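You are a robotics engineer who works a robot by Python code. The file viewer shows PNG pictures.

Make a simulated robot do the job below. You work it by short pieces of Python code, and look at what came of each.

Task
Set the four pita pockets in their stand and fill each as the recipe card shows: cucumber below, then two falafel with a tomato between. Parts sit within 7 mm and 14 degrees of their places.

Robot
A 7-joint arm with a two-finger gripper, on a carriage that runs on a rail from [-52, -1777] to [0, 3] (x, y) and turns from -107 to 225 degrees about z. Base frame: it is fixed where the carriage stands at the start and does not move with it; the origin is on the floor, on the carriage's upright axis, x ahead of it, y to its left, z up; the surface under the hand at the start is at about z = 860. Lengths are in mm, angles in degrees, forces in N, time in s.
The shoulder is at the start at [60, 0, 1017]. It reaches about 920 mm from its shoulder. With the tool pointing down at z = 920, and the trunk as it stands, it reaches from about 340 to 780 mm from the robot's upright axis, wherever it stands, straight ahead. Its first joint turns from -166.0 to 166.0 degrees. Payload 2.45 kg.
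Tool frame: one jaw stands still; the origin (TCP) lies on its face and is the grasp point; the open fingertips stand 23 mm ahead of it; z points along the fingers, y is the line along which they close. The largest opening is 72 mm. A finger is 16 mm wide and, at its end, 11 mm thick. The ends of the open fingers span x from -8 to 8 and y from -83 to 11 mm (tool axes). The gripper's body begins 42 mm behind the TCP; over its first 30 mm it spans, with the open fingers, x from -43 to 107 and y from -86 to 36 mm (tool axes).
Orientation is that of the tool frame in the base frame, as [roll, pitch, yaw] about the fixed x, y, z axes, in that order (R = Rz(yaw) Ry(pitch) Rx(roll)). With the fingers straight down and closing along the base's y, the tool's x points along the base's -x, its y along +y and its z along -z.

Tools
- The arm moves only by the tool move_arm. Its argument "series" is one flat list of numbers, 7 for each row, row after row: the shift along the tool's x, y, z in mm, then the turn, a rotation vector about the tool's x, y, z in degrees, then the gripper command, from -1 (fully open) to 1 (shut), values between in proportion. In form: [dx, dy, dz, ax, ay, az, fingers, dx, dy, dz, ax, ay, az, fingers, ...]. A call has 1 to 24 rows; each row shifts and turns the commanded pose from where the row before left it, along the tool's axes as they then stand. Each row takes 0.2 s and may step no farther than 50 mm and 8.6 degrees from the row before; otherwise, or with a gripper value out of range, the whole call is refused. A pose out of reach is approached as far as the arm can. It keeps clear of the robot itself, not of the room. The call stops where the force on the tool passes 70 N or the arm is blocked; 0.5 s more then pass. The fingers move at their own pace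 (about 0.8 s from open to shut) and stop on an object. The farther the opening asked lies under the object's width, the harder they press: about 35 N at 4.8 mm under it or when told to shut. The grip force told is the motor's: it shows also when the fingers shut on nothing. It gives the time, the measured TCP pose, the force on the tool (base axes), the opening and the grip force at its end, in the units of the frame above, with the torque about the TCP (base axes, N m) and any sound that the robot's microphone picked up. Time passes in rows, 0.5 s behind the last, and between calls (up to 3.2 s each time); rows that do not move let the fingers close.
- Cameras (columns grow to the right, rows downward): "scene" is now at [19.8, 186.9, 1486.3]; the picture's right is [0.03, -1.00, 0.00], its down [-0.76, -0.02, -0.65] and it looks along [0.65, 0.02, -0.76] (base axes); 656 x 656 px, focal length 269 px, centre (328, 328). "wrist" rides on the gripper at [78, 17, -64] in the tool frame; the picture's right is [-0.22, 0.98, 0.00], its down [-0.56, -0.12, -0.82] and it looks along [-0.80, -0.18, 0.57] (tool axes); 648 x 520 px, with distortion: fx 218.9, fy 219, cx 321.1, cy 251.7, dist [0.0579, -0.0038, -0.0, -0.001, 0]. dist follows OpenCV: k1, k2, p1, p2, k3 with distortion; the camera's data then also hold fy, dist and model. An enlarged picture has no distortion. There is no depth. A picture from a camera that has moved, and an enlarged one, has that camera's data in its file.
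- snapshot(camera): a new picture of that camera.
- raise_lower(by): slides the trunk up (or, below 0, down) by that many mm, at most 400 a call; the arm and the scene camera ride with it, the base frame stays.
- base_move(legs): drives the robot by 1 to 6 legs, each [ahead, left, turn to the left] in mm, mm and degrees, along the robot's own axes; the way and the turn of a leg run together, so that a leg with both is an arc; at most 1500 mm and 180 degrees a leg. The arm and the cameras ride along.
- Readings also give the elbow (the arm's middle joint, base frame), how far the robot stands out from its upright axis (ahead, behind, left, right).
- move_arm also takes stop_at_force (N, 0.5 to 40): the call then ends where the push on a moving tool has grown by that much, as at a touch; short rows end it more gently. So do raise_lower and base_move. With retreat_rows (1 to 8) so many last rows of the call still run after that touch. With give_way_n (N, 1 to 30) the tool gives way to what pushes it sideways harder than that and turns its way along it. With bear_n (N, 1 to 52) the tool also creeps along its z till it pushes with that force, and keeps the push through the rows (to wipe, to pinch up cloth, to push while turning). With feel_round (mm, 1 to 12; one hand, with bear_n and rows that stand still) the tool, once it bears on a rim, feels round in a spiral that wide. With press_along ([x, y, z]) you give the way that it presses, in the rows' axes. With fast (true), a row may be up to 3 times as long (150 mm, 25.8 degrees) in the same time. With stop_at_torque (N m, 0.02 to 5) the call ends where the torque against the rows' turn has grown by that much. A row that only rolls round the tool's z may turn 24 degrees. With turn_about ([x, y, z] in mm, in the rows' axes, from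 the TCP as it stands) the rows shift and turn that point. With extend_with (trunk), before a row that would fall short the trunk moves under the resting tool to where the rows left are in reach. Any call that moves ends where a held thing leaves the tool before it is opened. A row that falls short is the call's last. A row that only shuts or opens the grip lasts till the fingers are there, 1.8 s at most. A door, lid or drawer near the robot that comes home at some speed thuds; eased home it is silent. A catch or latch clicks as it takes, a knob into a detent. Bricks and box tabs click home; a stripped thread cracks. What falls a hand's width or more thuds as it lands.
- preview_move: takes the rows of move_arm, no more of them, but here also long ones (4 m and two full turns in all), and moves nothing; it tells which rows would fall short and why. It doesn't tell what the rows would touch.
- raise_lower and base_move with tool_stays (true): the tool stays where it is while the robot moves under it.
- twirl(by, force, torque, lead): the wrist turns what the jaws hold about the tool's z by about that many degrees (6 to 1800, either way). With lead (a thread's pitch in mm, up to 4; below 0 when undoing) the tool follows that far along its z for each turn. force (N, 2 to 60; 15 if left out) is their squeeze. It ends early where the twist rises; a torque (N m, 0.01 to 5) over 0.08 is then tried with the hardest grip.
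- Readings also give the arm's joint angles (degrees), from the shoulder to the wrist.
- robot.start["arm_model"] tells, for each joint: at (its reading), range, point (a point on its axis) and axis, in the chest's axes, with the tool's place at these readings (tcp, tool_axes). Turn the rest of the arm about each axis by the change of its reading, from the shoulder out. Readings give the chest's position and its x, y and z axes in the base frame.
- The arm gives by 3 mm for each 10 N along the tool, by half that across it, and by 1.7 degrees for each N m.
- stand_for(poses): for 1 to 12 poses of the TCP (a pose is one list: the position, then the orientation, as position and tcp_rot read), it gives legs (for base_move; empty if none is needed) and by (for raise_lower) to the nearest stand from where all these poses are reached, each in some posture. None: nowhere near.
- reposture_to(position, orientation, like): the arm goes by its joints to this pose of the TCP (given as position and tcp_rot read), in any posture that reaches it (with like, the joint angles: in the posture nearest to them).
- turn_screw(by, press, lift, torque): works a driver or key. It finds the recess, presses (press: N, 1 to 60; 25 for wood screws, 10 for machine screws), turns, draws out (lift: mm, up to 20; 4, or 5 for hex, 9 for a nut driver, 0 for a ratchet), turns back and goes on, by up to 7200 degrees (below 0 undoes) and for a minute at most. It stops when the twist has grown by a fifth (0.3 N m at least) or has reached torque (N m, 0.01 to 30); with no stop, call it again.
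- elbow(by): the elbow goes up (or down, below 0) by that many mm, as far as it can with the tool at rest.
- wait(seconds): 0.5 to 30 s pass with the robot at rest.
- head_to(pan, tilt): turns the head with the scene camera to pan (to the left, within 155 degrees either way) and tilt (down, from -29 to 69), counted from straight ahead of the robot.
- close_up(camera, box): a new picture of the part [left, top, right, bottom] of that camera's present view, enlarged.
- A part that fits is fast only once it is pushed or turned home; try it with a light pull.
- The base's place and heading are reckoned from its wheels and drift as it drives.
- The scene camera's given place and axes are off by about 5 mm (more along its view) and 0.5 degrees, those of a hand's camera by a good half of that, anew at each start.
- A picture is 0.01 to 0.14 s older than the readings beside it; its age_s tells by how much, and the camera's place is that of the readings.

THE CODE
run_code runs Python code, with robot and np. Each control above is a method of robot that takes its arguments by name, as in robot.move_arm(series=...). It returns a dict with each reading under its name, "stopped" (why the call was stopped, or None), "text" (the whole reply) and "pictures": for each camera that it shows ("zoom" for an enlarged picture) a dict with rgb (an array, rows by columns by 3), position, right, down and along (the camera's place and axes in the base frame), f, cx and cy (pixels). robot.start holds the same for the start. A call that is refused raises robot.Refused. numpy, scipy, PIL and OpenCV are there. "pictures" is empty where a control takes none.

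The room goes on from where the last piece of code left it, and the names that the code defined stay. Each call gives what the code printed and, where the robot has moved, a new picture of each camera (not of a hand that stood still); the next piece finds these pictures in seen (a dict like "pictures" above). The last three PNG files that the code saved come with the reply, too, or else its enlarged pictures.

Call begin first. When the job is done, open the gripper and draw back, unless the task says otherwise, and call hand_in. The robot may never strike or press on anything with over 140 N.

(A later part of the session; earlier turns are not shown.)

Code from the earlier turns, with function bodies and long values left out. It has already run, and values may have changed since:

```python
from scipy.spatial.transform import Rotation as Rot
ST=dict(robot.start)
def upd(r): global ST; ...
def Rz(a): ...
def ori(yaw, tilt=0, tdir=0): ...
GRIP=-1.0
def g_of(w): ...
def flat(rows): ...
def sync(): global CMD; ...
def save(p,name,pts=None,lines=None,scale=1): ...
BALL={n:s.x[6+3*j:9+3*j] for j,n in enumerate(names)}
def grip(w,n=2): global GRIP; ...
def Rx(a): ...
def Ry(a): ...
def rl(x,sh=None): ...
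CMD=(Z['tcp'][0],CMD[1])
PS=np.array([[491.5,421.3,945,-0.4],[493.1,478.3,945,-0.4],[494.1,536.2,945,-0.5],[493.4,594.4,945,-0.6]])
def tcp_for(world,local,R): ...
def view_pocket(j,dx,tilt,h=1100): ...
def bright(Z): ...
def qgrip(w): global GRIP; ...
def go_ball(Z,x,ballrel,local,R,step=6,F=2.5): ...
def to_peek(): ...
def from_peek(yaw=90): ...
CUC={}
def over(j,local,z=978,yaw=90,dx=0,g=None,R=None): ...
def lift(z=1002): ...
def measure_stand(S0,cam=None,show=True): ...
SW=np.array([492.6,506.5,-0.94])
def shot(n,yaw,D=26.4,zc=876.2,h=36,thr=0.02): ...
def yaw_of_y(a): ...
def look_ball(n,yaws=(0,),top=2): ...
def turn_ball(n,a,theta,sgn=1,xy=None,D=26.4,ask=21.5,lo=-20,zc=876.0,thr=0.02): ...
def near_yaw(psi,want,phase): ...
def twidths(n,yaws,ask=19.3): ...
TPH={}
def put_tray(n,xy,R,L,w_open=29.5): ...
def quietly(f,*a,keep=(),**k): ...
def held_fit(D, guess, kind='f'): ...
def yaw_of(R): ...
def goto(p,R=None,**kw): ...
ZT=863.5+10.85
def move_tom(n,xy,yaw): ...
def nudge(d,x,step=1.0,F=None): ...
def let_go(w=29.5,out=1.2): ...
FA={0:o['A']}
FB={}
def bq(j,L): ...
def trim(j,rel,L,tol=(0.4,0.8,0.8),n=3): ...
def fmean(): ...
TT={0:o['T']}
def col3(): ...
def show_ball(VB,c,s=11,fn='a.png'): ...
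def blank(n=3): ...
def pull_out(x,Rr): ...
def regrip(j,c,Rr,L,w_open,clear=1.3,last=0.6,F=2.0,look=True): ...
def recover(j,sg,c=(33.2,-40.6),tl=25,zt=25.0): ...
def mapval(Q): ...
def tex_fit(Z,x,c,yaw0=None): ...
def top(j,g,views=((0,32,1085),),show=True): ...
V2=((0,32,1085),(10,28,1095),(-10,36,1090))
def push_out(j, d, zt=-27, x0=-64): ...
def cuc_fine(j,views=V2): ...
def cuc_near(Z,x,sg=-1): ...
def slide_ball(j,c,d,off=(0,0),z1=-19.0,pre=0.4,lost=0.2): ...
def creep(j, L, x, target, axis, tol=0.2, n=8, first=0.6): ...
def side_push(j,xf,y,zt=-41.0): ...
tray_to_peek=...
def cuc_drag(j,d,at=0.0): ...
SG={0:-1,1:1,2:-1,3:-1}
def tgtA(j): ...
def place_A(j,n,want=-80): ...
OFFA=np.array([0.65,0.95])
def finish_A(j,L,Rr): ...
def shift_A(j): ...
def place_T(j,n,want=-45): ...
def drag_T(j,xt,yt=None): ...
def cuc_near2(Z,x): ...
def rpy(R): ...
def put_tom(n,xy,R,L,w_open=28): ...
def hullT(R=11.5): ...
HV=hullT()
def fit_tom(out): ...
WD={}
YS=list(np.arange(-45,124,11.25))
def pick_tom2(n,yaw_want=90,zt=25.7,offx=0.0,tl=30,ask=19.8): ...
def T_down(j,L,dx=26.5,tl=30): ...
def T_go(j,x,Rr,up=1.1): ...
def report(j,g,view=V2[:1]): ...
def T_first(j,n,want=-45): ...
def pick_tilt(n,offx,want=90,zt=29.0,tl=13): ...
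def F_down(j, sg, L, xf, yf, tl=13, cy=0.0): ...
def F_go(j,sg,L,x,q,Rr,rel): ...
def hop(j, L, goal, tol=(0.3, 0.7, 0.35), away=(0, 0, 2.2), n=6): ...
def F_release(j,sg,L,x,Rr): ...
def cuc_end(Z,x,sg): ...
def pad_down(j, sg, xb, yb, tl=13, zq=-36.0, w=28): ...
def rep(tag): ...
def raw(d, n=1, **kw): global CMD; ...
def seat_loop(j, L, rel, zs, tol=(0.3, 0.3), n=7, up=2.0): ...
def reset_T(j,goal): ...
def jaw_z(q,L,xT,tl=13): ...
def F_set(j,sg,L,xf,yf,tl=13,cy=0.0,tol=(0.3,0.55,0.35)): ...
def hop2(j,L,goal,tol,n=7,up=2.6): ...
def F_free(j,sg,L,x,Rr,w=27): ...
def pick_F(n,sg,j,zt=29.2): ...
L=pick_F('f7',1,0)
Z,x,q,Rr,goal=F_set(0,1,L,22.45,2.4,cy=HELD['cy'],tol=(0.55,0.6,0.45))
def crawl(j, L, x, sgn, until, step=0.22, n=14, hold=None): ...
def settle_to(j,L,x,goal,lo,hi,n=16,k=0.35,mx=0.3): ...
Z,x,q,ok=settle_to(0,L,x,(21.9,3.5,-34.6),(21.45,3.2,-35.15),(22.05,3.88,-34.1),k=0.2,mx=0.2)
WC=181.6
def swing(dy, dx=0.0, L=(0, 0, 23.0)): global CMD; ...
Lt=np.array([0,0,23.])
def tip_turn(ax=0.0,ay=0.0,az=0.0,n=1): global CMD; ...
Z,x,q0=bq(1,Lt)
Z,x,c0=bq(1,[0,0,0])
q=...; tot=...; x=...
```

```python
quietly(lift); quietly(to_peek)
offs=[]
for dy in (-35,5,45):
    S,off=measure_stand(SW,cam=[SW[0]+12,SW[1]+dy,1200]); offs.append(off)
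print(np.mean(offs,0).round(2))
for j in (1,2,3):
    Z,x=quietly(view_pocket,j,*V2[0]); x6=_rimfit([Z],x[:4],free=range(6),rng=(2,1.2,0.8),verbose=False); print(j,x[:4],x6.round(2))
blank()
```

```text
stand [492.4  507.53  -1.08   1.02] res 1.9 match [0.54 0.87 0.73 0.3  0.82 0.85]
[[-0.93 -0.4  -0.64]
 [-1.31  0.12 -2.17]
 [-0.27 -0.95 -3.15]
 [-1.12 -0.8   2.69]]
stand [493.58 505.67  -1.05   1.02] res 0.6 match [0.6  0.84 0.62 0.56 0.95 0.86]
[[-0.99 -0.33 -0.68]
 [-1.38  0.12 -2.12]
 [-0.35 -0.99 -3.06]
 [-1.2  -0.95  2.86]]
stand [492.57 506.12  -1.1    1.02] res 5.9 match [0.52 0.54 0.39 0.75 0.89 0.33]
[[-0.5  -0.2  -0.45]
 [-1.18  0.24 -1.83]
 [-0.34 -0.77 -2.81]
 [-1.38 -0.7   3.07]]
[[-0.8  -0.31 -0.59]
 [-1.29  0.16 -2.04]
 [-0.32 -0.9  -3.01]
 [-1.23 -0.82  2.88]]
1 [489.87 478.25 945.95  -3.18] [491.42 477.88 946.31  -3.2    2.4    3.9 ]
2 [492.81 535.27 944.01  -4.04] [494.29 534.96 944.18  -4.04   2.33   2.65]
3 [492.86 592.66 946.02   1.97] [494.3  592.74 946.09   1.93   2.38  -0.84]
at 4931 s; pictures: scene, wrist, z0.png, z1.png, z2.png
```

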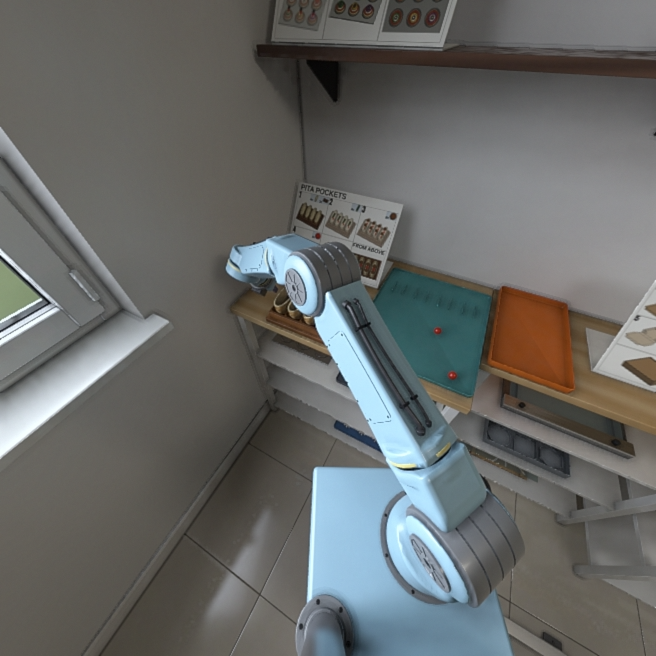

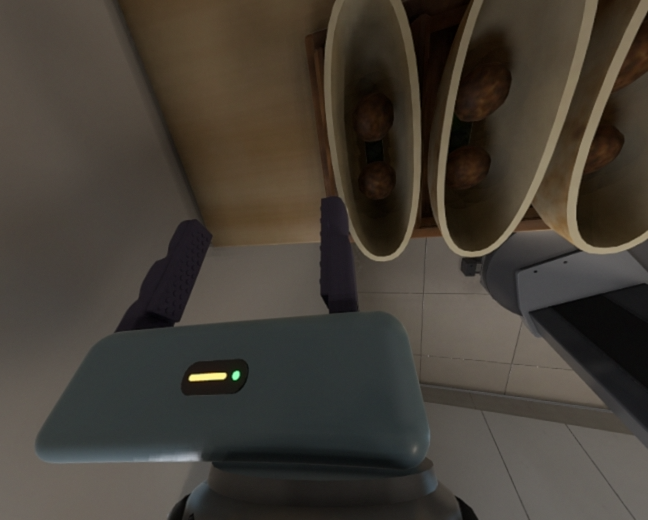

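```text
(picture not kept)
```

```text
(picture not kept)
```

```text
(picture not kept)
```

```python
def fit_tom2(out,show=True):
    A=np.array(out); W=21.25+(A[:,2]-9.0)/5.6; dirs=np.stack([-np.sin(np.radians(A[:,0])),np.cos(np.radians(A[:,0])),0*A[:,0]],1); res=[]
    for tl in (0,36.4,64.9,90):
        best=(9,0,0,None)
        for az in np.arange(0,180,1.):
            V=HV@(Rz(az)@Ry(tl)@Rz(22.5)).T; w=np.ptp(V@dirs.T,axis=0); e=W-w
            c=np.sqrt(e.var()+0.3*e.mean()**2)
            if c<best[0]: best=(c,az,e.mean(),w)
        res.append((round(float(best[0]),2),tl,float(best[1]),round(float(best[2]),2),best[3]))
    res.sort(key=lambda r:r[0]); print('   (rms, tilt, azimuth, offset)',[r[:4] for r in res])
    if show: print('   meas',W.round(1)); print('   best',res[0][4].round(1)); print('   next',res[1][4].round(1))
    return res[0][:4]
for n in WD: print(n); fit_tom2(WD[n])
```

```text
t3
   (rms, tilt, azimuth, offset) [(0.36, 0, 52.0, 0.23), (0.38, 36.4, 98.0, -0.42), (0.72, 64.9, 162.0, -0.58), (0.84, 90, 63.0, -0.14)]
   meas [23.3 22.3 22.6 22.8 22.5 22.2 23.3 23.  22.  22.3 23.  23.2 22.  21.8 22.9 23.4]
   best [22.2 21.8 22.8 22.9 22.2 21.8 22.8 22.9 22.2 21.8 22.8 22.9 22.2 21.8 22.8 22.9]
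   next [23.3 22.2 23.1 23.7 23.5 23.1 23.7 23.4 22.3 22.8 23.6 23.5 22.5 21.8 23.2 23.7]
t2
   (rms, tilt, azimuth, offset) [(0.17, 0, 21.0, -0.09), (0.55, 36.4, 157.0, -0.76), (0.89, 64.9, 40.0, -0.96), (0.93, 90, 67.0, -0.49)]
   meas [23.2 22.4 21.3 22.6 23.  22.4 21.4 22.1 23.  22.4 21.3 22.5 22.9 22.1 21.5 22.6]
   best [23.  22.4 21.5 22.7 23.  22.4 21.5 22.7 23.  22.4 21.5 22.7 23.  22.4 21.5 22.7]
   next [23.6 22.8 21.3 22.9 23.7 23.5 22.4 22.8 23.6 23.6 22.8 23.6 23.6 22.6 22.5 23.5]
t1
   (rms, tilt, azimuth, offset) [(0.37, 90, 18.0, -0.47), (0.71, 64.9, 15.0, -0.91), (0.87, 0, 152.0, -0.11), (0.89, 36.4, 19.0, -0.74)]
   meas [23.1 22.4 22.2 21.8 21.9 20.8 21.4 21.4 21.5 22.5 22.6 22.5 23.4 23.2 23.  23.7]
   best [23.7 22.7 22.9 22.2 22.  21.8 21.6 22.  21.9 22.8 22.8 23.5 24.  23.7 23.5 24. ]
   next [23.2 23.9 23.6 23.  22.8 21.8 22.2 23.  23.  23.8 23.8 22.9 23.7 23.9 24.  23.5]
at 4931 s; pictures: none, as the robot has not moved
```

```python
def turn_tom(n,az,theta,xy=None):
    a=np.array([np.sin(np.radians(az)),-np.cos(np.radians(az)),0]); sgn=1 if -45<=yaw_of_y(a)<135 else -1
    quietly(turn_ball,n,a,theta,sgn,xy=xy,D=23.0,ask=19.3,zc=874.8,thr=0.15); BALL[n][2]=ZT
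quietly(from_peek,90); quietly(goto,[540,330,1010],ori(90),gain=0.15,quiet=True)
BALL['t3']=np.array([618.,104.,ZT]); Z,b=shot('t3',90,23.0,ZT,thr=0.15); BALL['t3']=b
turn_tom('t3',278,36,xy=(590,120))
WD['t3']=quietly(twidths,'t3',[float(y) for y in YS]); print(TPH['t3']); fit_tom2(WD['t3']); blank()
```

```text
ball [616.2  101.98 874.35] D 22.97 q 0.013
-12.515583956924695
   (rms, tilt, azimuth, offset) [(0.26, 0, 8.0, -0.12), (0.59, 36.4, 55.0, -0.76), (0.83, 64.9, 119.0, -0.95), (0.86, 90, 108.0, -0.51)]
   meas [22.1 21.9 22.4 22.9 22.5 21.9 22.4 22.9 22.4 21.4 22.4 23.  21.9 21.8 22.1 22.9]
   best [22.3 21.7 22.8 23.  22.3 21.7 22.8 23.  22.3 21.7 22.8 23.  22.3 21.7 22.8 23. ]
   next [23.6 22.9 23.7 23.6 22.5 22.6 23.6 23.6 22.7 21.5 23.  23.7 23.4 22.3 22.8 23.7]
at 5032 s; pictures: scene, wrist, z0.png, z1.png, z2.png
```

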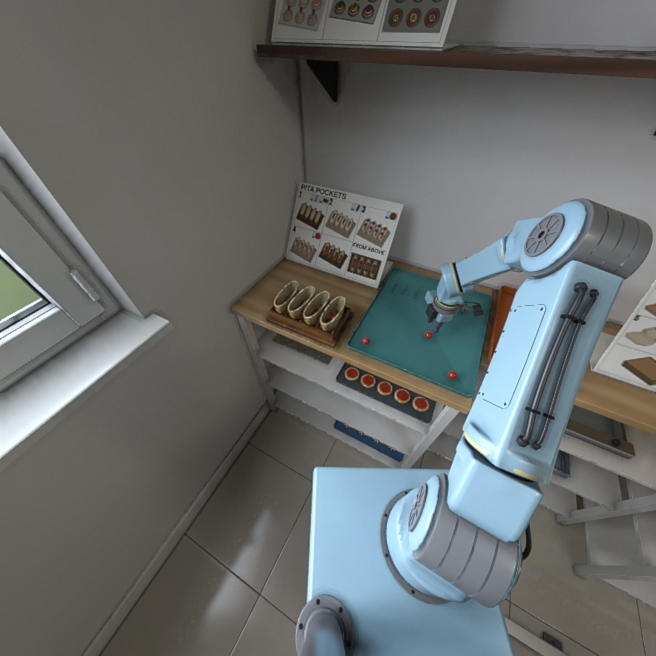

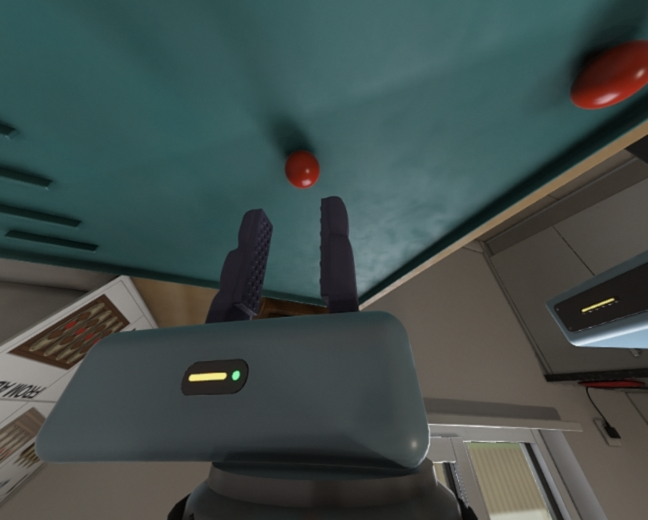

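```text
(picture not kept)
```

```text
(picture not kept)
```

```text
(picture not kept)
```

```python
BALL['t1']=np.array([476.,295.,ZT]); quietly(goto,[520,200,990],ori(45),gain=0.15,quiet=True); Z,b=shot('t1',18,23.0,ZT,thr=0.15); BALL['t1']=b
turn_tom('t1',198,52,xy=(520,220)); turn_tom('t1',198,36)
WD['t1']=quietly(twidths,'t1',[float(y) for y in YS]); print(TPH['t1'],BALL['t1']); fit_tom2(WD['t1']); blank()
```

```text
ball [474.9  296.99 874.35] D 23.18 q 0.009
-9.894961818208634 [518.92 225.8  874.8 ]
   (rms, tilt, azimuth, offset) [(0.25, 0, 150.0, -0.05), (0.5, 36.4, 151.0, -0.7), (0.82, 64.9, 38.0, -0.87), (0.91, 90, 11.0, -0.4)]
   meas [23.1 21.8 21.8 22.8 23.  21.9 21.9 22.5 23.  21.8 22.4 23.  22.8 21.2 22.5 22.9]
   best [22.8 21.8 22.2 23.  22.8 21.8 22.2 23.  22.8 21.8 22.2 23.  22.8 21.8 22.2 23. ]
   next [23.3 22.  22.3 23.4 23.7 23.  22.1 23.3 23.7 23.2 23.3 23.7 23.2 22.1 23.2 23.7]
at 5143 s; pictures: scene, wrist, z0.png, z1.png, z2.png
```

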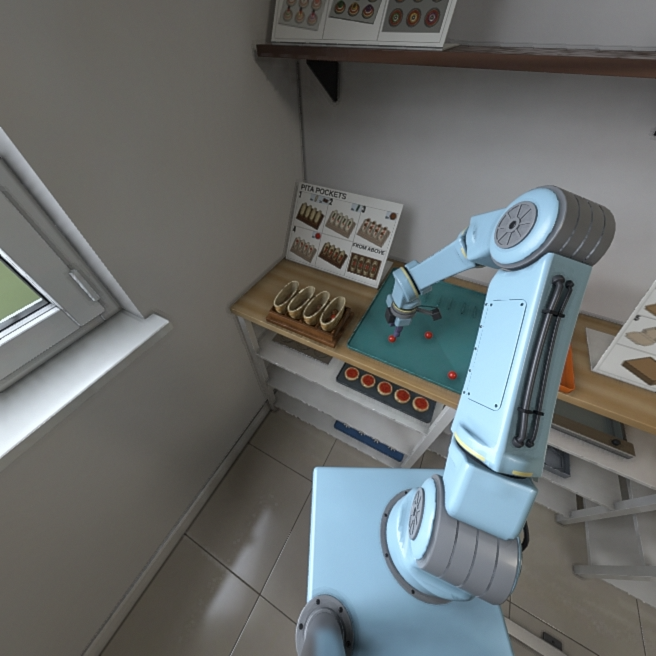

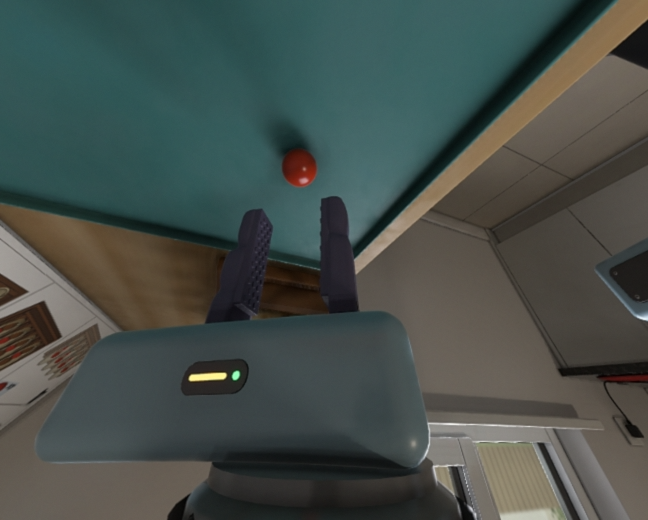

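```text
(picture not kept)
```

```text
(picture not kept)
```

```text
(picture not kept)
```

```python
TPH['t1']=-11.25; TPH['t3']=-13.5
def take_B(j,n,xy):
    o=top(j,{'A':FA[j][:2],'B':FB[j][:2]},V2[:1]); FA[j]=o['A']; FB[j]=o['B']; assert min(o['A'][3],o['B'][3])>0.6
    Z,x=quietly(view_pocket,j,*V2[0]); PS[j,:2]=x[:2]; PS[j,3]=x[3]
    quietly(from_peek,90); Rr=ori(90+PS[j,3])@Rx(14); L=np.array([-FB[j][1]*0.8,-12.45,26.3])
    Z,x,q=regrip(j,(FB[j][0]-0.2,FB[j][1]-0.4,-35.8),Rr,L,29,clear=1.2,last=0.5); assert q[2]<-34.6
    r=grip(22.2); assert r['grasp_force']>5 and r['width']>23.2; pull_out(x,Rr)
    quietly(goto,[CMD[0][0],CMD[0][1],1010],Rr,gain=0.15,quiet=True); quietly(goto,[540,330,1010],Rr,gain=0.15,quiet=True)
    quietly(put_tray,n,xy,Rr,np.array([L[0],-12.4,26.5]),w_open=30)
    vs,Rb=look_ball(n,(90,),top=1); print(Rb[:,2],BALL[n])
tray_to_peek(); take_B(1,'f1',(620,250)); blank()
```

```text
pocket 1 A x 20.09 y -0.87 yaw 1 q 0.78 (sd 0.00)  B x -20.02 y -1.36 yaw -0 q 0.88 (sd 0.00)
pre [-25.2   -1.78 -22.02]
mid False [-0.2, -0.7, -0.4]
[-22.75  -1.72 -30.64]
in False seen [-20.35  -3.05 -36.07] reckoned [-20.56  -1.8  -36.52] [-0.2, 0.0, 0.4]
grip ask 22.2 -> 24.4 gf 18.7 F [0.4, -0.1, -0.6] None
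held 24.4 18.1
ball [622.06 249.88 876.2 ] D 26.55 q 0.013
   corr 0.98 overlap 1.00 pole [-0.  0.  1.] tilt 0 yaw 7
[-0.  0.  1.] [622.06 249.88 876.2 ]
at 5185 s; pictures: scene, wrist, z0.png, z1.png, z2.png
```

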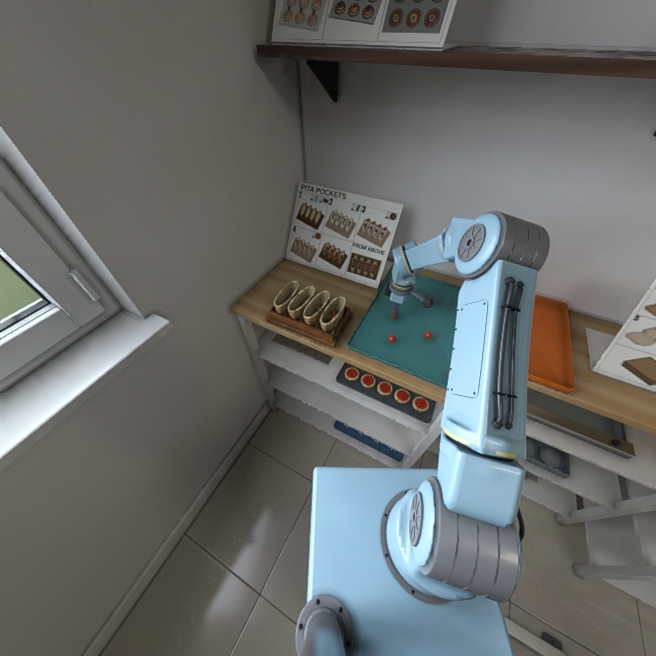

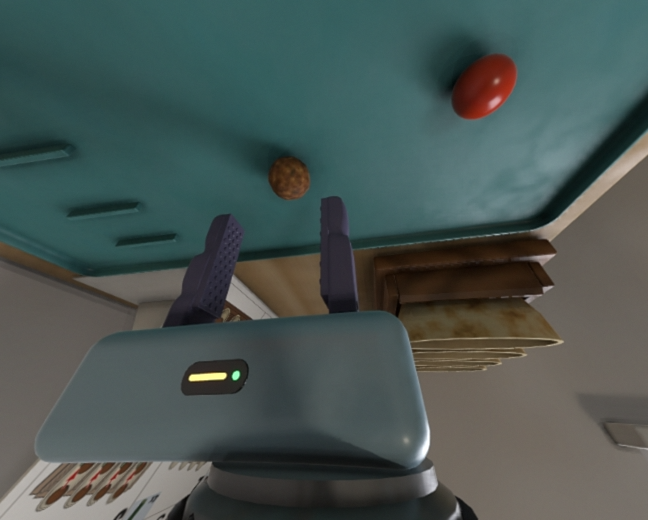

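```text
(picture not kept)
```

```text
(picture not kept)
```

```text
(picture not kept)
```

```python
def align_tom(n,yaw_want=90):
    yf=near_yaw(TPH[n]+22.5,yaw_want,0); out=quietly(twidths,n,[yf,yf],18.3); print(n,'flat grip',out); TPH[n]=yf-22.5
_=TPH['t1']; align_tom('t1')
def tom_in_hand(L):
    Xs=[]
    for k in range(2):
        Zh,o_,d,X,q=held_fit(23.0,L,'t'); Xs.append(X)
    p,Rt_=Zh['tcp']; return np.mean(Xs,0),q,p,Rt_,o_,d
for trial_ in range(2):
    L=quietly(pick_tom2,'t1',90,zt=27.0,offx=-4.3,tl=31,keep=('HELD',)); Rr=CMD[1]; b=BALL['t1'].copy(); b[2]=ZT
    t=tcp_for(b,L,Rr); quietly(goto,t+[0,0,6],Rr,step=8,gain=0,quiet=True); r=quietly(goto,t+[0,0,-3],Rr,step=0.7,gain=0,stop_at_force=1.5,quiet=True)
    raw([0,0,1.3],n=2); upd(robot.wait(seconds=1)); X,q,p,Rt_,o_,d=tom_in_hand(L); print('in hand',X,'q %.2f'%q,ST['width'],ST['grasp_force'])
    qgrip(26); upd(robot.wait(seconds=0.7)); X2,q,p2,R2,o2,d2=tom_in_hand(L); print('released',X2,'q %.2f'%q,'shift (base axes)',Rt_@(X2-X))
    quietly(goto,CMD[0]-Rr[:,2]*8,Rr,step=1,gain=0,quiet=True); quietly(goto,CMD[0]-Rr[:,2]*35,Rr,step=8,gain=0,quiet=True)
out=quietly(twidths,'t1',[TPH['t1']+45*k for k in (0,1,2)]+[TPH['t1']+22.5+45*k for k in (1,0,-1)]); print(out); blank()
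```

```text
t1 flat grip [(101.25, np.float64(20.2), 15.6), (101.25, np.float64(20.3), 15.7)]
HELD t1 w 20.7 gf 9.0 L [ -4.32 -10.59  26.97] q 0.01
in hand [ -4.46 -10.71  27.14] q 0.01 20.7 8.6
released [ -4.39 -10.81  28.08] q 0.01 shift (base axes) [ 0.54 -0.19 -0.76]
HELD t1 w 21.1 gf 12.2 L [ -3.65 -10.57  26.2 ] q 0.01
in hand [ -3.91 -10.71  26.46] q 0.01 21.1 11.8
released [ -3.9  -11.03  27.39] q 0.01 shift (base axes) [ 0.74 -0.16 -0.63]
[(78.75, np.float64(21.9), 18.6), (123.75, np.float64(21.4), 18.2), (168.75, np.float64(21.5), 19.0), (146.25, np.float64(20.4), 9.4), (101.25, np.float64(20.5), 10.7), (56.25, np.float64(20.5), 9.9)]
at 5278 s; pictures: scene, wrist, z0.png, z1.png, z2.png
```

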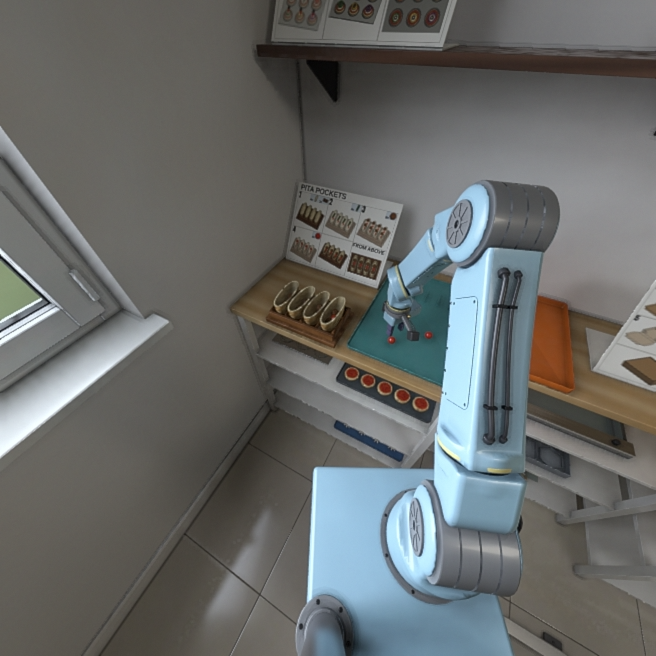

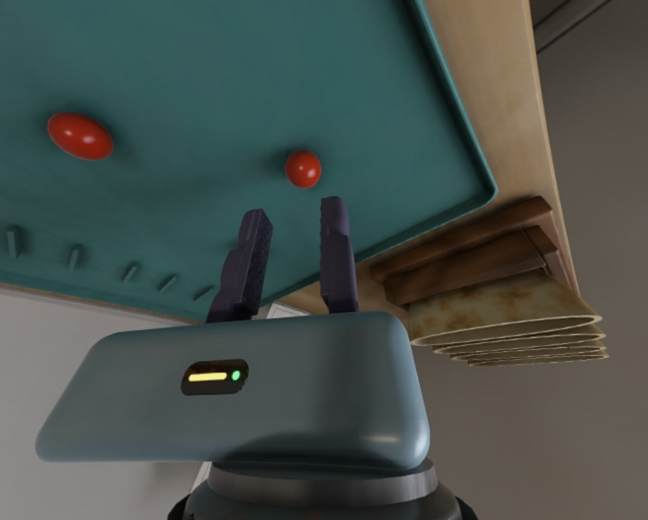

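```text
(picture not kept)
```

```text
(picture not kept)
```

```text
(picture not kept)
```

```python
print(OFFA)
def cuc_look(j,sg):
    c=[]
    for v in V2[:2]:
        Z,x=quietly(view_pocket,j,*v); c.append(cuc_end(Z,x,sg))
    PS[j,:2]=x[:2]; PS[j,3]=x[3]; CUC[j][0]=np.mean(c); return np.round(c,2)
def move_A(j,goal,off=(0.55,0.95)):
    quietly(from_peek,0); Rr=ori(-90+PS[j,3]+FA[j][2]*0)@Rx(-8); L=np.array([goal[1]*0.8,-12.9,22.5]); off=np.array(off)
    c=np.r_[FA[j][:2]+[0.2,0.95],-35.8]
    Z,x,q=regrip(j,c,Rr,L,31,clear=1.3,last=0.6); assert q[2]<-34.6
    L=L+Rr.T@Rz(x[3])@(c-q); r=grip(23.6); assert r['grasp_force']>5; L[1]=-12.9; print('L',L)
    nudge([0,0,1.8],x,step=0.6); Z,x,q=bq(j,L); g=np.r_[np.array(goal)+off,-34.9]
    nudge((g-q)*[0.8,0.8,0],x,step=0.5); upd(robot.wait(seconds=0.7))
    Z,x,q,ok=settle_to(j,L,x,g,g-[0.35,0.45,0.55],g+[0.3,0.45,0.6],n=30); print(ok,q,fmean())
    return Z,x,q,ok,L
def drop_A(j,q,goal):
    let_go(29,0.9); quietly(to_peek)
    o=top(j,{'A':goal},V2[:2]); FA[j]=o['A']; print('cucumber',cuc_look(j,-1),'A rel %.2f'%(FA[j][0]-CUC[j][0]),'top-bq',FA[j][:2]-q[:2])
tray_to_peek(); o=top(1,{'A':FA[1][:2]},V2[:1]); FA[1]=o['A']; print('cucumber',cuc_look(1,-1))
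gA=(CUC[1][0]+22.0,-2.45)
Z,x,q,ok,L=move_A(1,gA)
if ok: drop_A(1,q,gA)
```

```text
[0.65 0.95]
pocket 1 A x 20.09 y -0.96 yaw 1 q 0.79 (sd 0.00)
cucumber [ 0.13 -0.02]
pre [ 19.28   0.03 -20.42]
mid False [-0.3, 0.6, -0.5]
[ 21.38  -0.79 -31.28]
in False seen [ 20.46   0.58 -35.49] reckoned [ 20.39   0.77 -35.11] [0.7, 0.3, -0.7]
grip ask 23.6 -> 25.3 gf 12.4 F [0.3, 0.1, 0.0] None
L [ -2.55 -12.9   22.78]
   [ 22.32  -1.27 -33.78] yaw -3.3
   [ 22.32  -1.28 -33.81] yaw -3.3
   [ 22.33  -1.3  -33.82] yaw -3.3
   [ 22.32  -1.32 -34.91] yaw -3.2
True [ 22.32  -1.32 -34.91] [0.6 0.5 0.3]
pocket 1 A x 22.89 y -2.04 yaw 1 q 0.79 (sd 0.00)
cucumber [-0.02 -0.02] A rel 22.91 top-bq [ 0.57 -0.72]
at 5329 s; pictures: scene, wrist, pita.png, top.png
```

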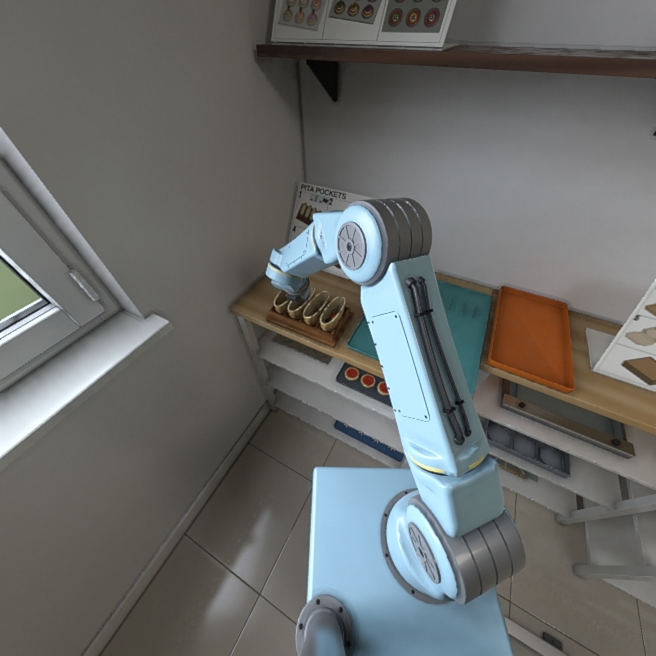

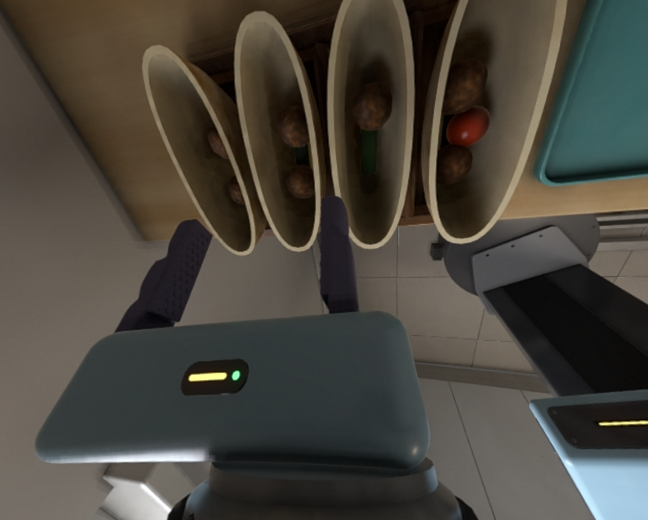

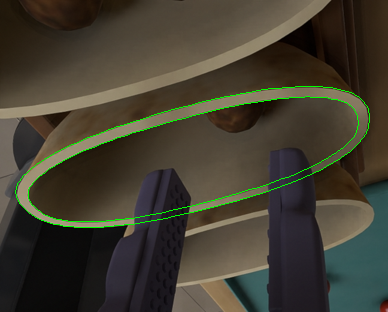

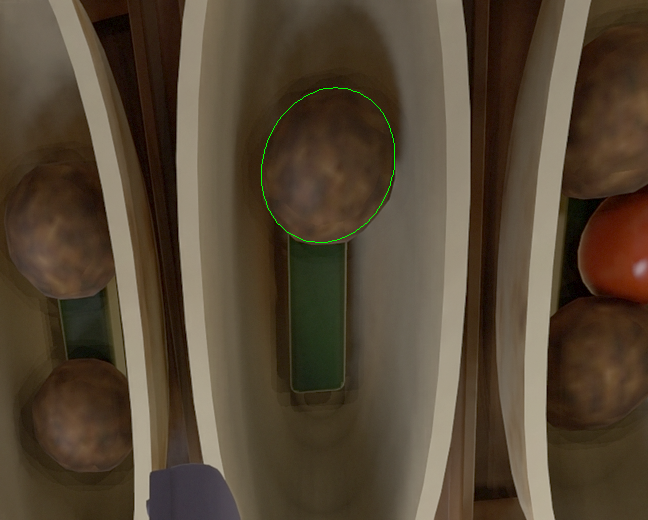

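```python
def move_A(j,goal,off=(-0.45,0.75)):
    quietly(from_peek,0); Rr=ori(-90+PS[j,3])@Rx(-8); L=np.array([goal[1]*0.8,-12.9,22.8]); off=np.array(off)
    c=np.r_[FA[j][:2]+[-0.2,0.8],-35.8]
    Z,x,q=regrip(j,c,Rr,L,31,clear=1.2,last=0.4); assert q[2]<-34.6
    L=L+Rr.T@Rz(x[3])@(c-q); r=grip(23.6); assert r['grasp_force']>5; L[1]=-12.9; print('L',L)
    nudge([0,0,1.8],x,step=0.6); Z,x,q=bq(j,L); g=np.r_[np.array(goal)+off,-34.9]
    nudge((g-q)*[0.8,0.8,0],x,step=0.5); upd(robot.wait(seconds=0.7))
    Z,x,q,ok=settle_to(j,L,x,g,g-[0.35,0.45,0.55],g+[0.3,0.45,0.6],n=30); print(ok,q,fmean())
    return Z,x,q,ok,L
gA=(CUC[1][0]+22.0,-2.55)
Z,x,q,ok,L=move_A(1,gA)
if ok: drop_A(1,q,gA)
blank(2)
```

```text
pre [ 21.39  -1.18 -20.54]
mid False [-0.2, 0.9, -0.7]
[ 22.86  -1.14 -29.03]
in False seen [ 22.85  -0.97 -38.02] reckoned [ 18.59  -2.76 -35.28] [1.1, -0.2, -0.7]
grip ask 23.6 -> 25.1 gf 12.2 F [-0.8, 0.2, -0.1] None
L [ -2.3  -12.9   20.58]
   [ 21.58  -1.52 -34.53] yaw -3.3
True [ 21.58  -1.52 -34.53] [ 0.5 -0.2  0. ]
pocket 1 A x 21.83 y -2.44 yaw 2 q 0.78 (sd 0.02)
cucumber [-0.02 -0.07] A rel 21.87 top-bq [ 0.25 -0.92]
at 5369 s; pictures: scene, wrist, top.png, z0.png, z1.png
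```

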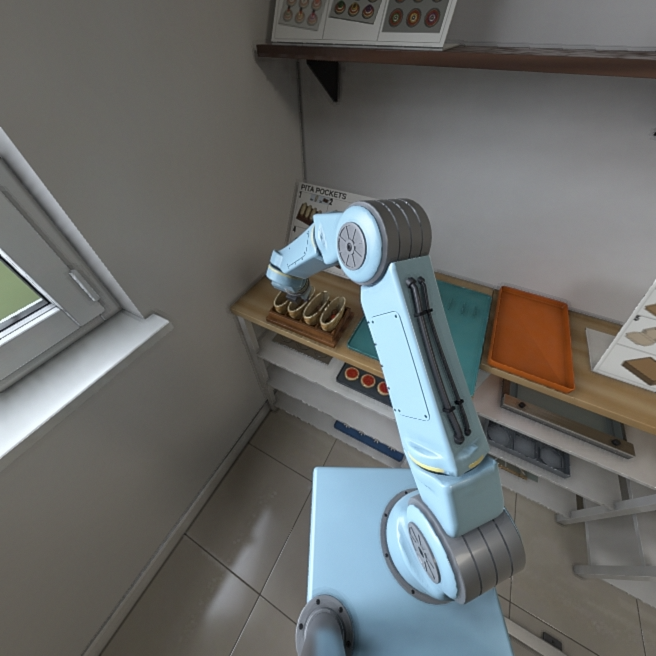

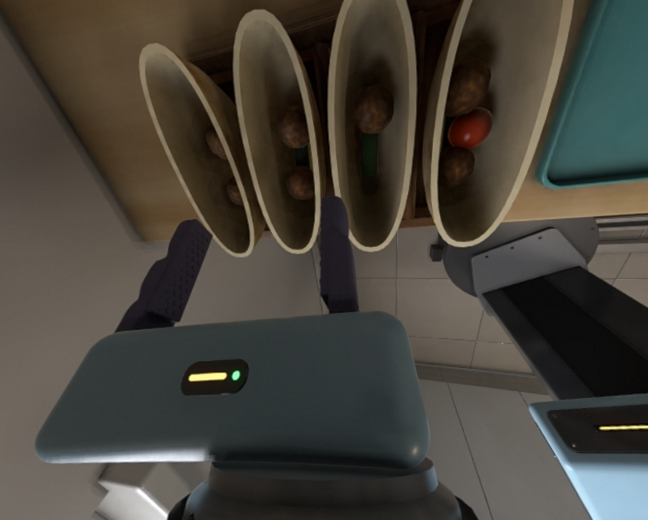

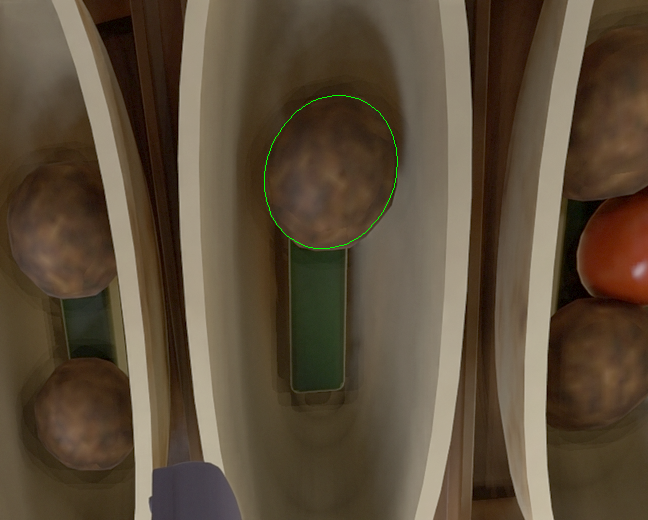

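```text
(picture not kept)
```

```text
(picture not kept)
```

```python
def tip_gap(q,L,xA,tl=31):
    s,c=np.sin(np.radians(tl)),np.cos(np.radians(tl)); return (xA-q[0])*s+(q[2]+35.5)*c+(L[2]-23)-max(4.4*s+13.35*c,10.4*s+9.17*c)
def step_to(j,L,x,q,tgt,step=1.0,F=None):
    # one nudge, with a check that what the rim shows agrees with it
    r=nudge(np.array(tgt,float)-q,x,step=step,F=F); upd(robot.wait(seconds=0.6)); Z,x,q=bq(j,L); print('at',q,'yaw %.1f'%x[3],'stop' if r['stopped'] else '')
    assert np.abs(q-tgt).max()<2.5 and not r['stopped'],'off'
    return Z,x,q
def T_set(j,L,xf,yf,tl=31):
    Rr=ori(90+PS[j,3])@Rx(tl); goal=np.array([xf-0.75,yf-0.35,-36.2]); p,Rc_=CMD; print('goal',goal,'tip gap %.2f'%tip_gap(goal,L,FA[j][0]))
    if p[1]<380: quietly(goto,[p[0]+15,p[1],1010],Rc_,step=20,gain=0.15,quiet=True); quietly(goto,[520,360,1010],Rr,step=25,astep=5,gain=0.15,quiet=True)
    Z,x=quietly(over,j,L,R=Rr,dx=goal[0]-8,z=985); assert ST['grasp_force']>5
    r=quietly(go_ball,Z,x,[goal[0]-6,goal[1]*0.8,-12],L,Rr,step=6); assert not r['stopped']
    Z,x,q=quietly(trim,j,[goal[0]-4,goal[1],-22],L,tol=(0.7,0.7,1.5),n=2); print('at',q)
    Z,x,q=quietly(trim,j,[goal[0]-2.5,goal[1],-29],L,tol=(0.6,0.6,1.0),n=2); print('at',q)
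    Z,x,q=step_to(j,L,x,q,[goal[0]-2.0,goal[1],-33.3],step=0.8)
    Z,x,q=step_to(j,L,x,q,[goal[0]-1.6,goal[1],-35.7],step=0.5); print(fmean(),ST['joint angles'],ST['grasp_force'])
    return Z,x,q,Rr,goal
quietly(from_peek,90)
L=quietly(pick_tom2,'t1',90,zt=26.9,offx=-SG[1]*4.3,tl=31,keep=('HELD',)); X,qq,*_=tom_in_hand(L); print(X,qq)
assert qq<0.04 and 26.2<X[2]<27.6 and ST['width']>20.4; L=X
Z,x,q,Rr,goal=T_set(1,L,FA[1][0]-22.3,5.5); save(bright(Z),'a.png',lines=rl(x))
```

```text
HELD t1 w 21.1 gf 12.1 L [ -3.86 -10.6   25.95] q 0.01
[ -3.85 -10.71  25.94] 0.008119842777736724
Traceback (most recent call last):
  File "code321", line 21, in <module>
    assert qq<0.04 and 26.2<X[2]<27.6 and ST['width']>20.4; L=X
           ^^^^^^^^^^^^^^^^^^^^^^^^^^^^^^^^^^^^^^^^^^^^^^^
AssertionError
at 5385 s; pictures: scene, wrist, h.png
```

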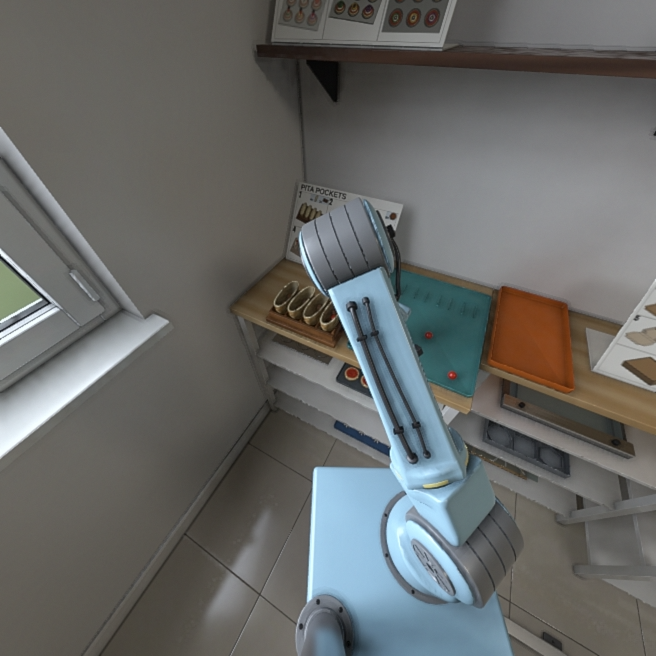

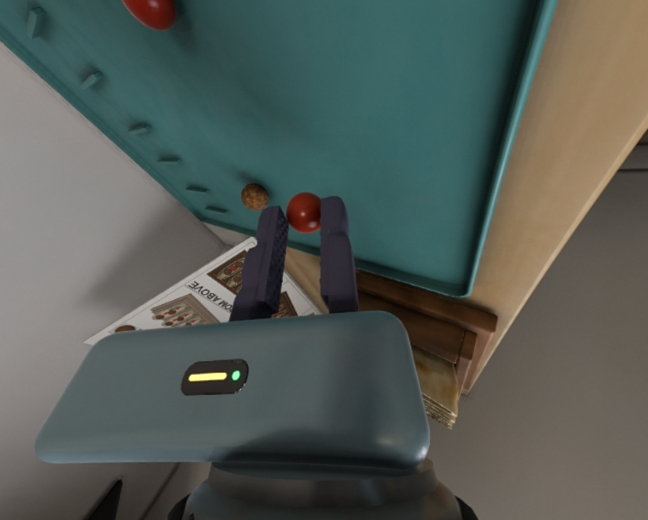

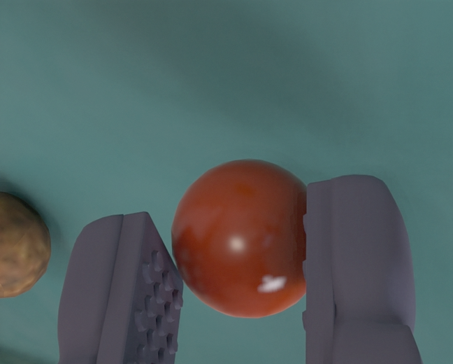

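```python
print(TPH['t1'],yaw_of(CMD[1]))
def tom_back(n,L):
    Rr=CMD[1]; b=BALL[n].copy(); b[2]=ZT; t=tcp_for(b,L,Rr); quietly(goto,t+[0,0,6],Rr,step=8,gain=0,quiet=True); quietly(goto,t+[0,0,-3],Rr,step=0.7,gain=0,stop_at_force=1.5,quiet=True)
    raw([0,0,1.0],n=2); qgrip(26); quietly(goto,CMD[0]-Rr[:,2]*8,Rr,step=1,gain=0,quiet=True); quietly(goto,CMD[0]-Rr[:,2]*35,Rr,step=8,gain=0,quiet=True)
def pick_T31(n,j):
    zt=27.4
    for k in range(4):
        L=quietly(pick_tom2,n,85,zt=zt,offx=-SG[j]*4.4,tl=31,ask=19.4,keep=('HELD',)); upd(robot.wait(seconds=2)); X,qq,*_=tom_in_hand(L); print(X,qq,ST['width'],ST['grasp_force'])
        if qq<0.04 and 26.7<X[2]<27.7 and ST['width']>20.2 and abs(X[0])>3.3: return X
        zt+=0.5*(27.2-X[2]); tom_back(n,X)
    raise RuntimeError('no good grip')
tom_back('t1',X); TPH['t1']=-11.25; align_tom('t1')
L=pick_T31('t1',1)
Z,x,q,Rr,goal=T_set(1,L,FA[1][0]-22.3,5.5); save(bright(Z),'a.png',lines=rl(x))
```

```text
-11.249999999999998 78.73665498544938
t1 flat grip [(101.25, np.float64(20.4), 15.9), (101.25, np.float64(20.6), 16.2)]
HELD t1 w 21.1 gf 14.2 L [ -4.51 -10.57  26.13] q 0.01
[ -4.38 -10.63  26.  ] 0.007574358783979251 21.1 15.0
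ball [508.75 228.23 874.35] D 23.22 q 0.012
pre [ -3.83 -16.62  32.35] size [ -3.58 -16.52  32.07] q 0.02
pre [ -3.78 -12.68  27.6 ] size [ -3.51 -12.59  27.32] q 0.01
pre [ -4.79 -11.95  27.92] size [ -4.76 -11.94  27.88] q 0.01
grip ask 19.4 -> 20.5 gf 8.8 F [0.4, -0.2, 1.0] None
at [482.4 228.3 900.5] err [-0.91  0.71 -5.99] aerr [-0.24 -0.16 -0.05] F [0.0, -0.1, 0.5] w 23.0 gf 0.6 stop stopped in row 3: the held thing left the tool; the commanded pose is now the measured one J [-38  48 -38 127 -18 -10 -15]

Traceback (most recent call last):
  File "code322", line 14, in <module>
    L=pick_T31('t1',1)
  File "code322", line 9, in pick_T31
    L=quietly(pick_tom2,n,85,zt=zt,offx=-SG[j]*4.4,tl=31,ask=19.4,keep=('HELD',)); upd(robot.wait(seconds=2)); X,qq,*_=tom_in_hand(L); print(X,qq,ST['width'],ST['grasp_force'])
  File "code177", line 6, in quietly
    with contextlib.redirect_stdout(s): r=f(*a,**k)
                                          ~^^^^^^^^
  File "code262", line 15, in pick_tom2
    p,_=CMD; goto(p+[0,0,12],R,step=4,gain=0.1,quiet=True); assert ST['grasp_force']>4; w=(w+ST['width'])/2
                                                                   ^^^^^^^^^^^^^^^^^^^
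AssertionError
at 5437 s; pictures: scene, wrist, h.png
```

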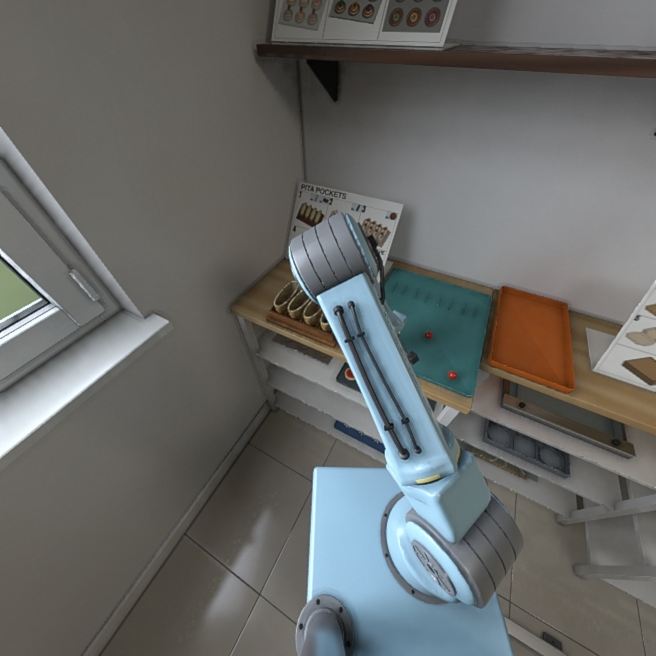

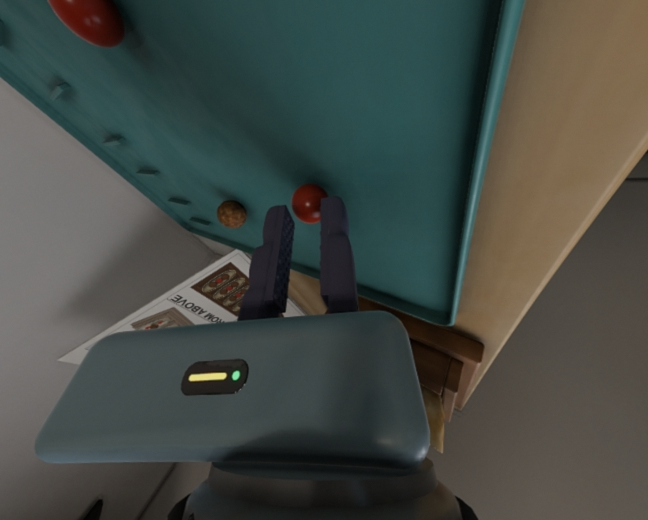

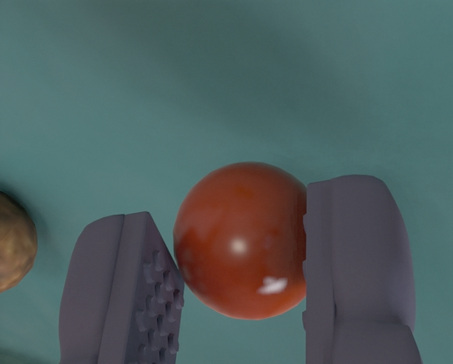

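```python
sync(); quietly(goto,CMD[0]-CMD[1][:,2]*35,CMD[1],g=g_of(34),step=8,gain=0,quiet=True)
BALL['t1']=np.array([507.,228.,ZT]); Z,b=shot('t1',79,23.0,ZT,thr=0.15); BALL['t1']=b
move_tom('t1',(570,215),101.25)
WD['t1']=quietly(twidths,'t1',[float(y) for y in YS[:13]]); print(TPH['t1'],BALL['t1']); fit_tom2(WD['t1']); blank()
```

```text
ball [508.2  229.52 874.35] D 23.09 q 0.012
ball [509.02 229.12 874.35] D 23.31 q 0.011
ball [508.84 228.02 874.35] D 22.86 q 0.012
ball [508.79 229.58 874.35] D 23.28 q 0.017
grip ask 19.3 -> 20.4 gf 9.7 F [-0.4, -0.1, -0.9] None
-9.883407018602972 [568.43 222.49 874.8 ]
   (rms, tilt, azimuth, offset) [(0.12, 0, 101.0, -0.08), (0.53, 36.4, 10.0, -0.71), (0.79, 64.9, 123.0, -1.18), (0.87, 90, 4.0, -0.31)]
   meas [22.5 21.4 22.4 23.1 22.2 21.3 22.5 23.  22.4 21.3 22.4 23.  22.5]
   best [22.5 21.3 22.6 23.  22.5 21.3 22.6 23.  22.5 21.3 22.6 23.  22.5]
   next [22.5 22.6 23.6 23.6 22.7 21.5 23.  23.7 23.4 22.3 22.8 23.7 23.6]
at 5521 s; pictures: scene, wrist, z0.png, z1.png, z2.png
```

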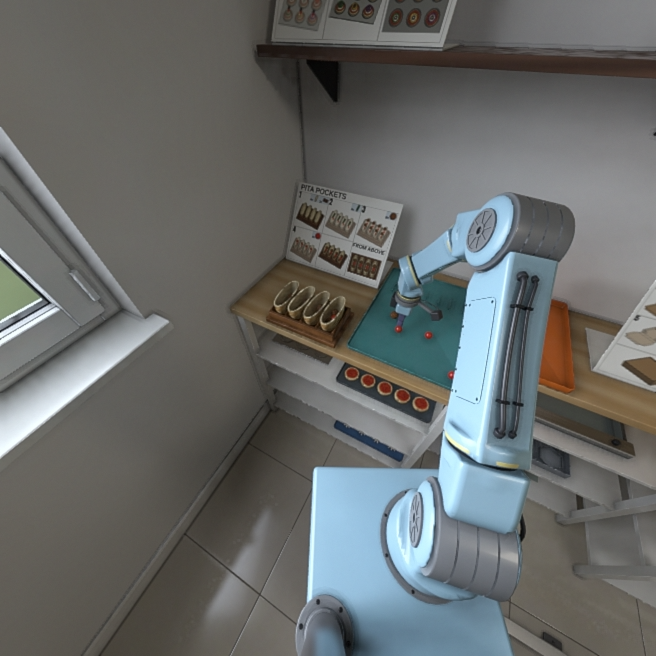

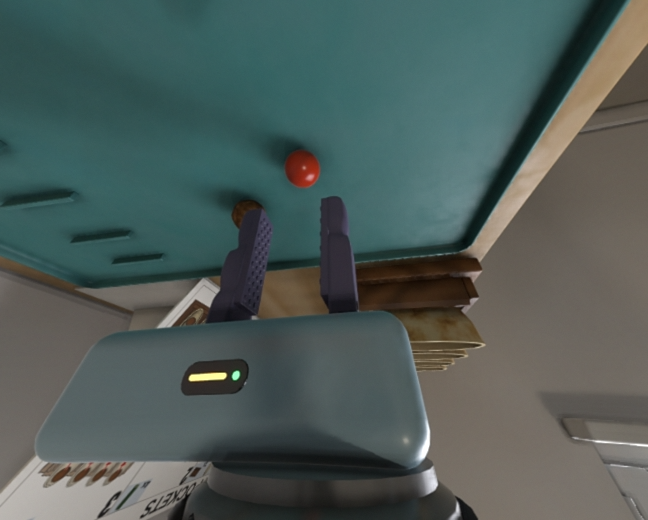

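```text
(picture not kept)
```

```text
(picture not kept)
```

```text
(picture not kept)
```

```python
def pick_T31(n,j,zt=27.1):
    for k in range(3):
        L=quietly(pick_tom2,n,85,zt=zt,offx=-SG[j]*4.4,tl=31,ask=19.4,keep=('HELD',)); upd(robot.wait(seconds=2)); X,qq,*_=tom_in_hand(L); print(X,qq,ST['width'],ST['grasp_force'])
        if qq<0.04 and 26.1<X[2]<27.3 and ST['width']>20.3 and abs(X[0])>3.3: return X
        tom_back(n,X)
    raise RuntimeError('no good grip')
def T_set(j,L,xf,yf,tl=31):
    Rr=ori(90+PS[j,3])@Rx(tl); goal=np.array([xf-0.75,yf-0.35,-36.2]); goal[2]+=max(0,1.35-tip_gap(goal,L,FA[j][0]))/0.857
    p,Rc_=CMD; print('goal',goal,'tip gap %.2f'%tip_gap(goal,L,FA[j][0]))
    if p[1]<380: quietly(goto,[p[0]+15,p[1],1010],Rc_,step=20,gain=0.15,quiet=True); quietly(goto,[520,360,1010],Rr,step=25,astep=5,gain=0.15,quiet=True)
    Z,x=quietly(over,j,L,R=Rr,dx=goal[0]-8,z=985); assert ST['grasp_force']>5
    r=quietly(go_ball,Z,x,[goal[0]-6,goal[1]*0.8,-12],L,Rr,step=6); assert not r['stopped']
    Z,x,q=quietly(trim,j,[goal[0]-4,goal[1],-22],L,tol=(0.7,0.7,1.5),n=2); print('at',q)
    Z,x,q=quietly(trim,j,[goal[0]-2.5,goal[1],-29],L,tol=(0.6,0.6,1.0),n=2); print('at',q)
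    Z,x,q=step_to(j,L,x,q,[goal[0]-2.0,goal[1],-33.0],step=0.8)
    Z,x,q=step_to(j,L,x,q,[goal[0]-1.6,goal[1],goal[2]+0.5],step=0.5); print(fmean(),ST['joint angles'],ST['grasp_force'])
    return Z,x,q,Rr,goal
TPH['t1']=-11.0
L=pick_T31('t1',1)
Z,x,q,Rr,goal=T_set(1,L,FA[1][0]-22.3,5.5); save(bright(Z),'a.png',lines=rl(x))
```

```text
HELD t1 w 21.3 gf 14.9 L [ -4.16 -10.88  26.63] q 0.12
[  0.68 -11.15  22.48] 0.06532845420343886 21.3 13.5
HELD t1 w 21.1 gf 12.2 L [ -4.35 -10.79  26.78] q 0.06
[  0.94 -11.44  22.67] 0.09434702689584992 21.1 12.1
HELD t1 w 20.9 gf 12.4 L [ -3.38 -10.78  26.67] q 0.01
[10.95 -9.78 14.92] 0.18367722812898754 20.9 12.3
Traceback (most recent call last):
  File "code324", line 20, in <module>
    L=pick_T31('t1',1)
  File "code324", line 7, in pick_T31
    raise RuntimeError('no good grip')
RuntimeError: no good grip
at 5582 s; pictures: scene, wrist, h.png
```

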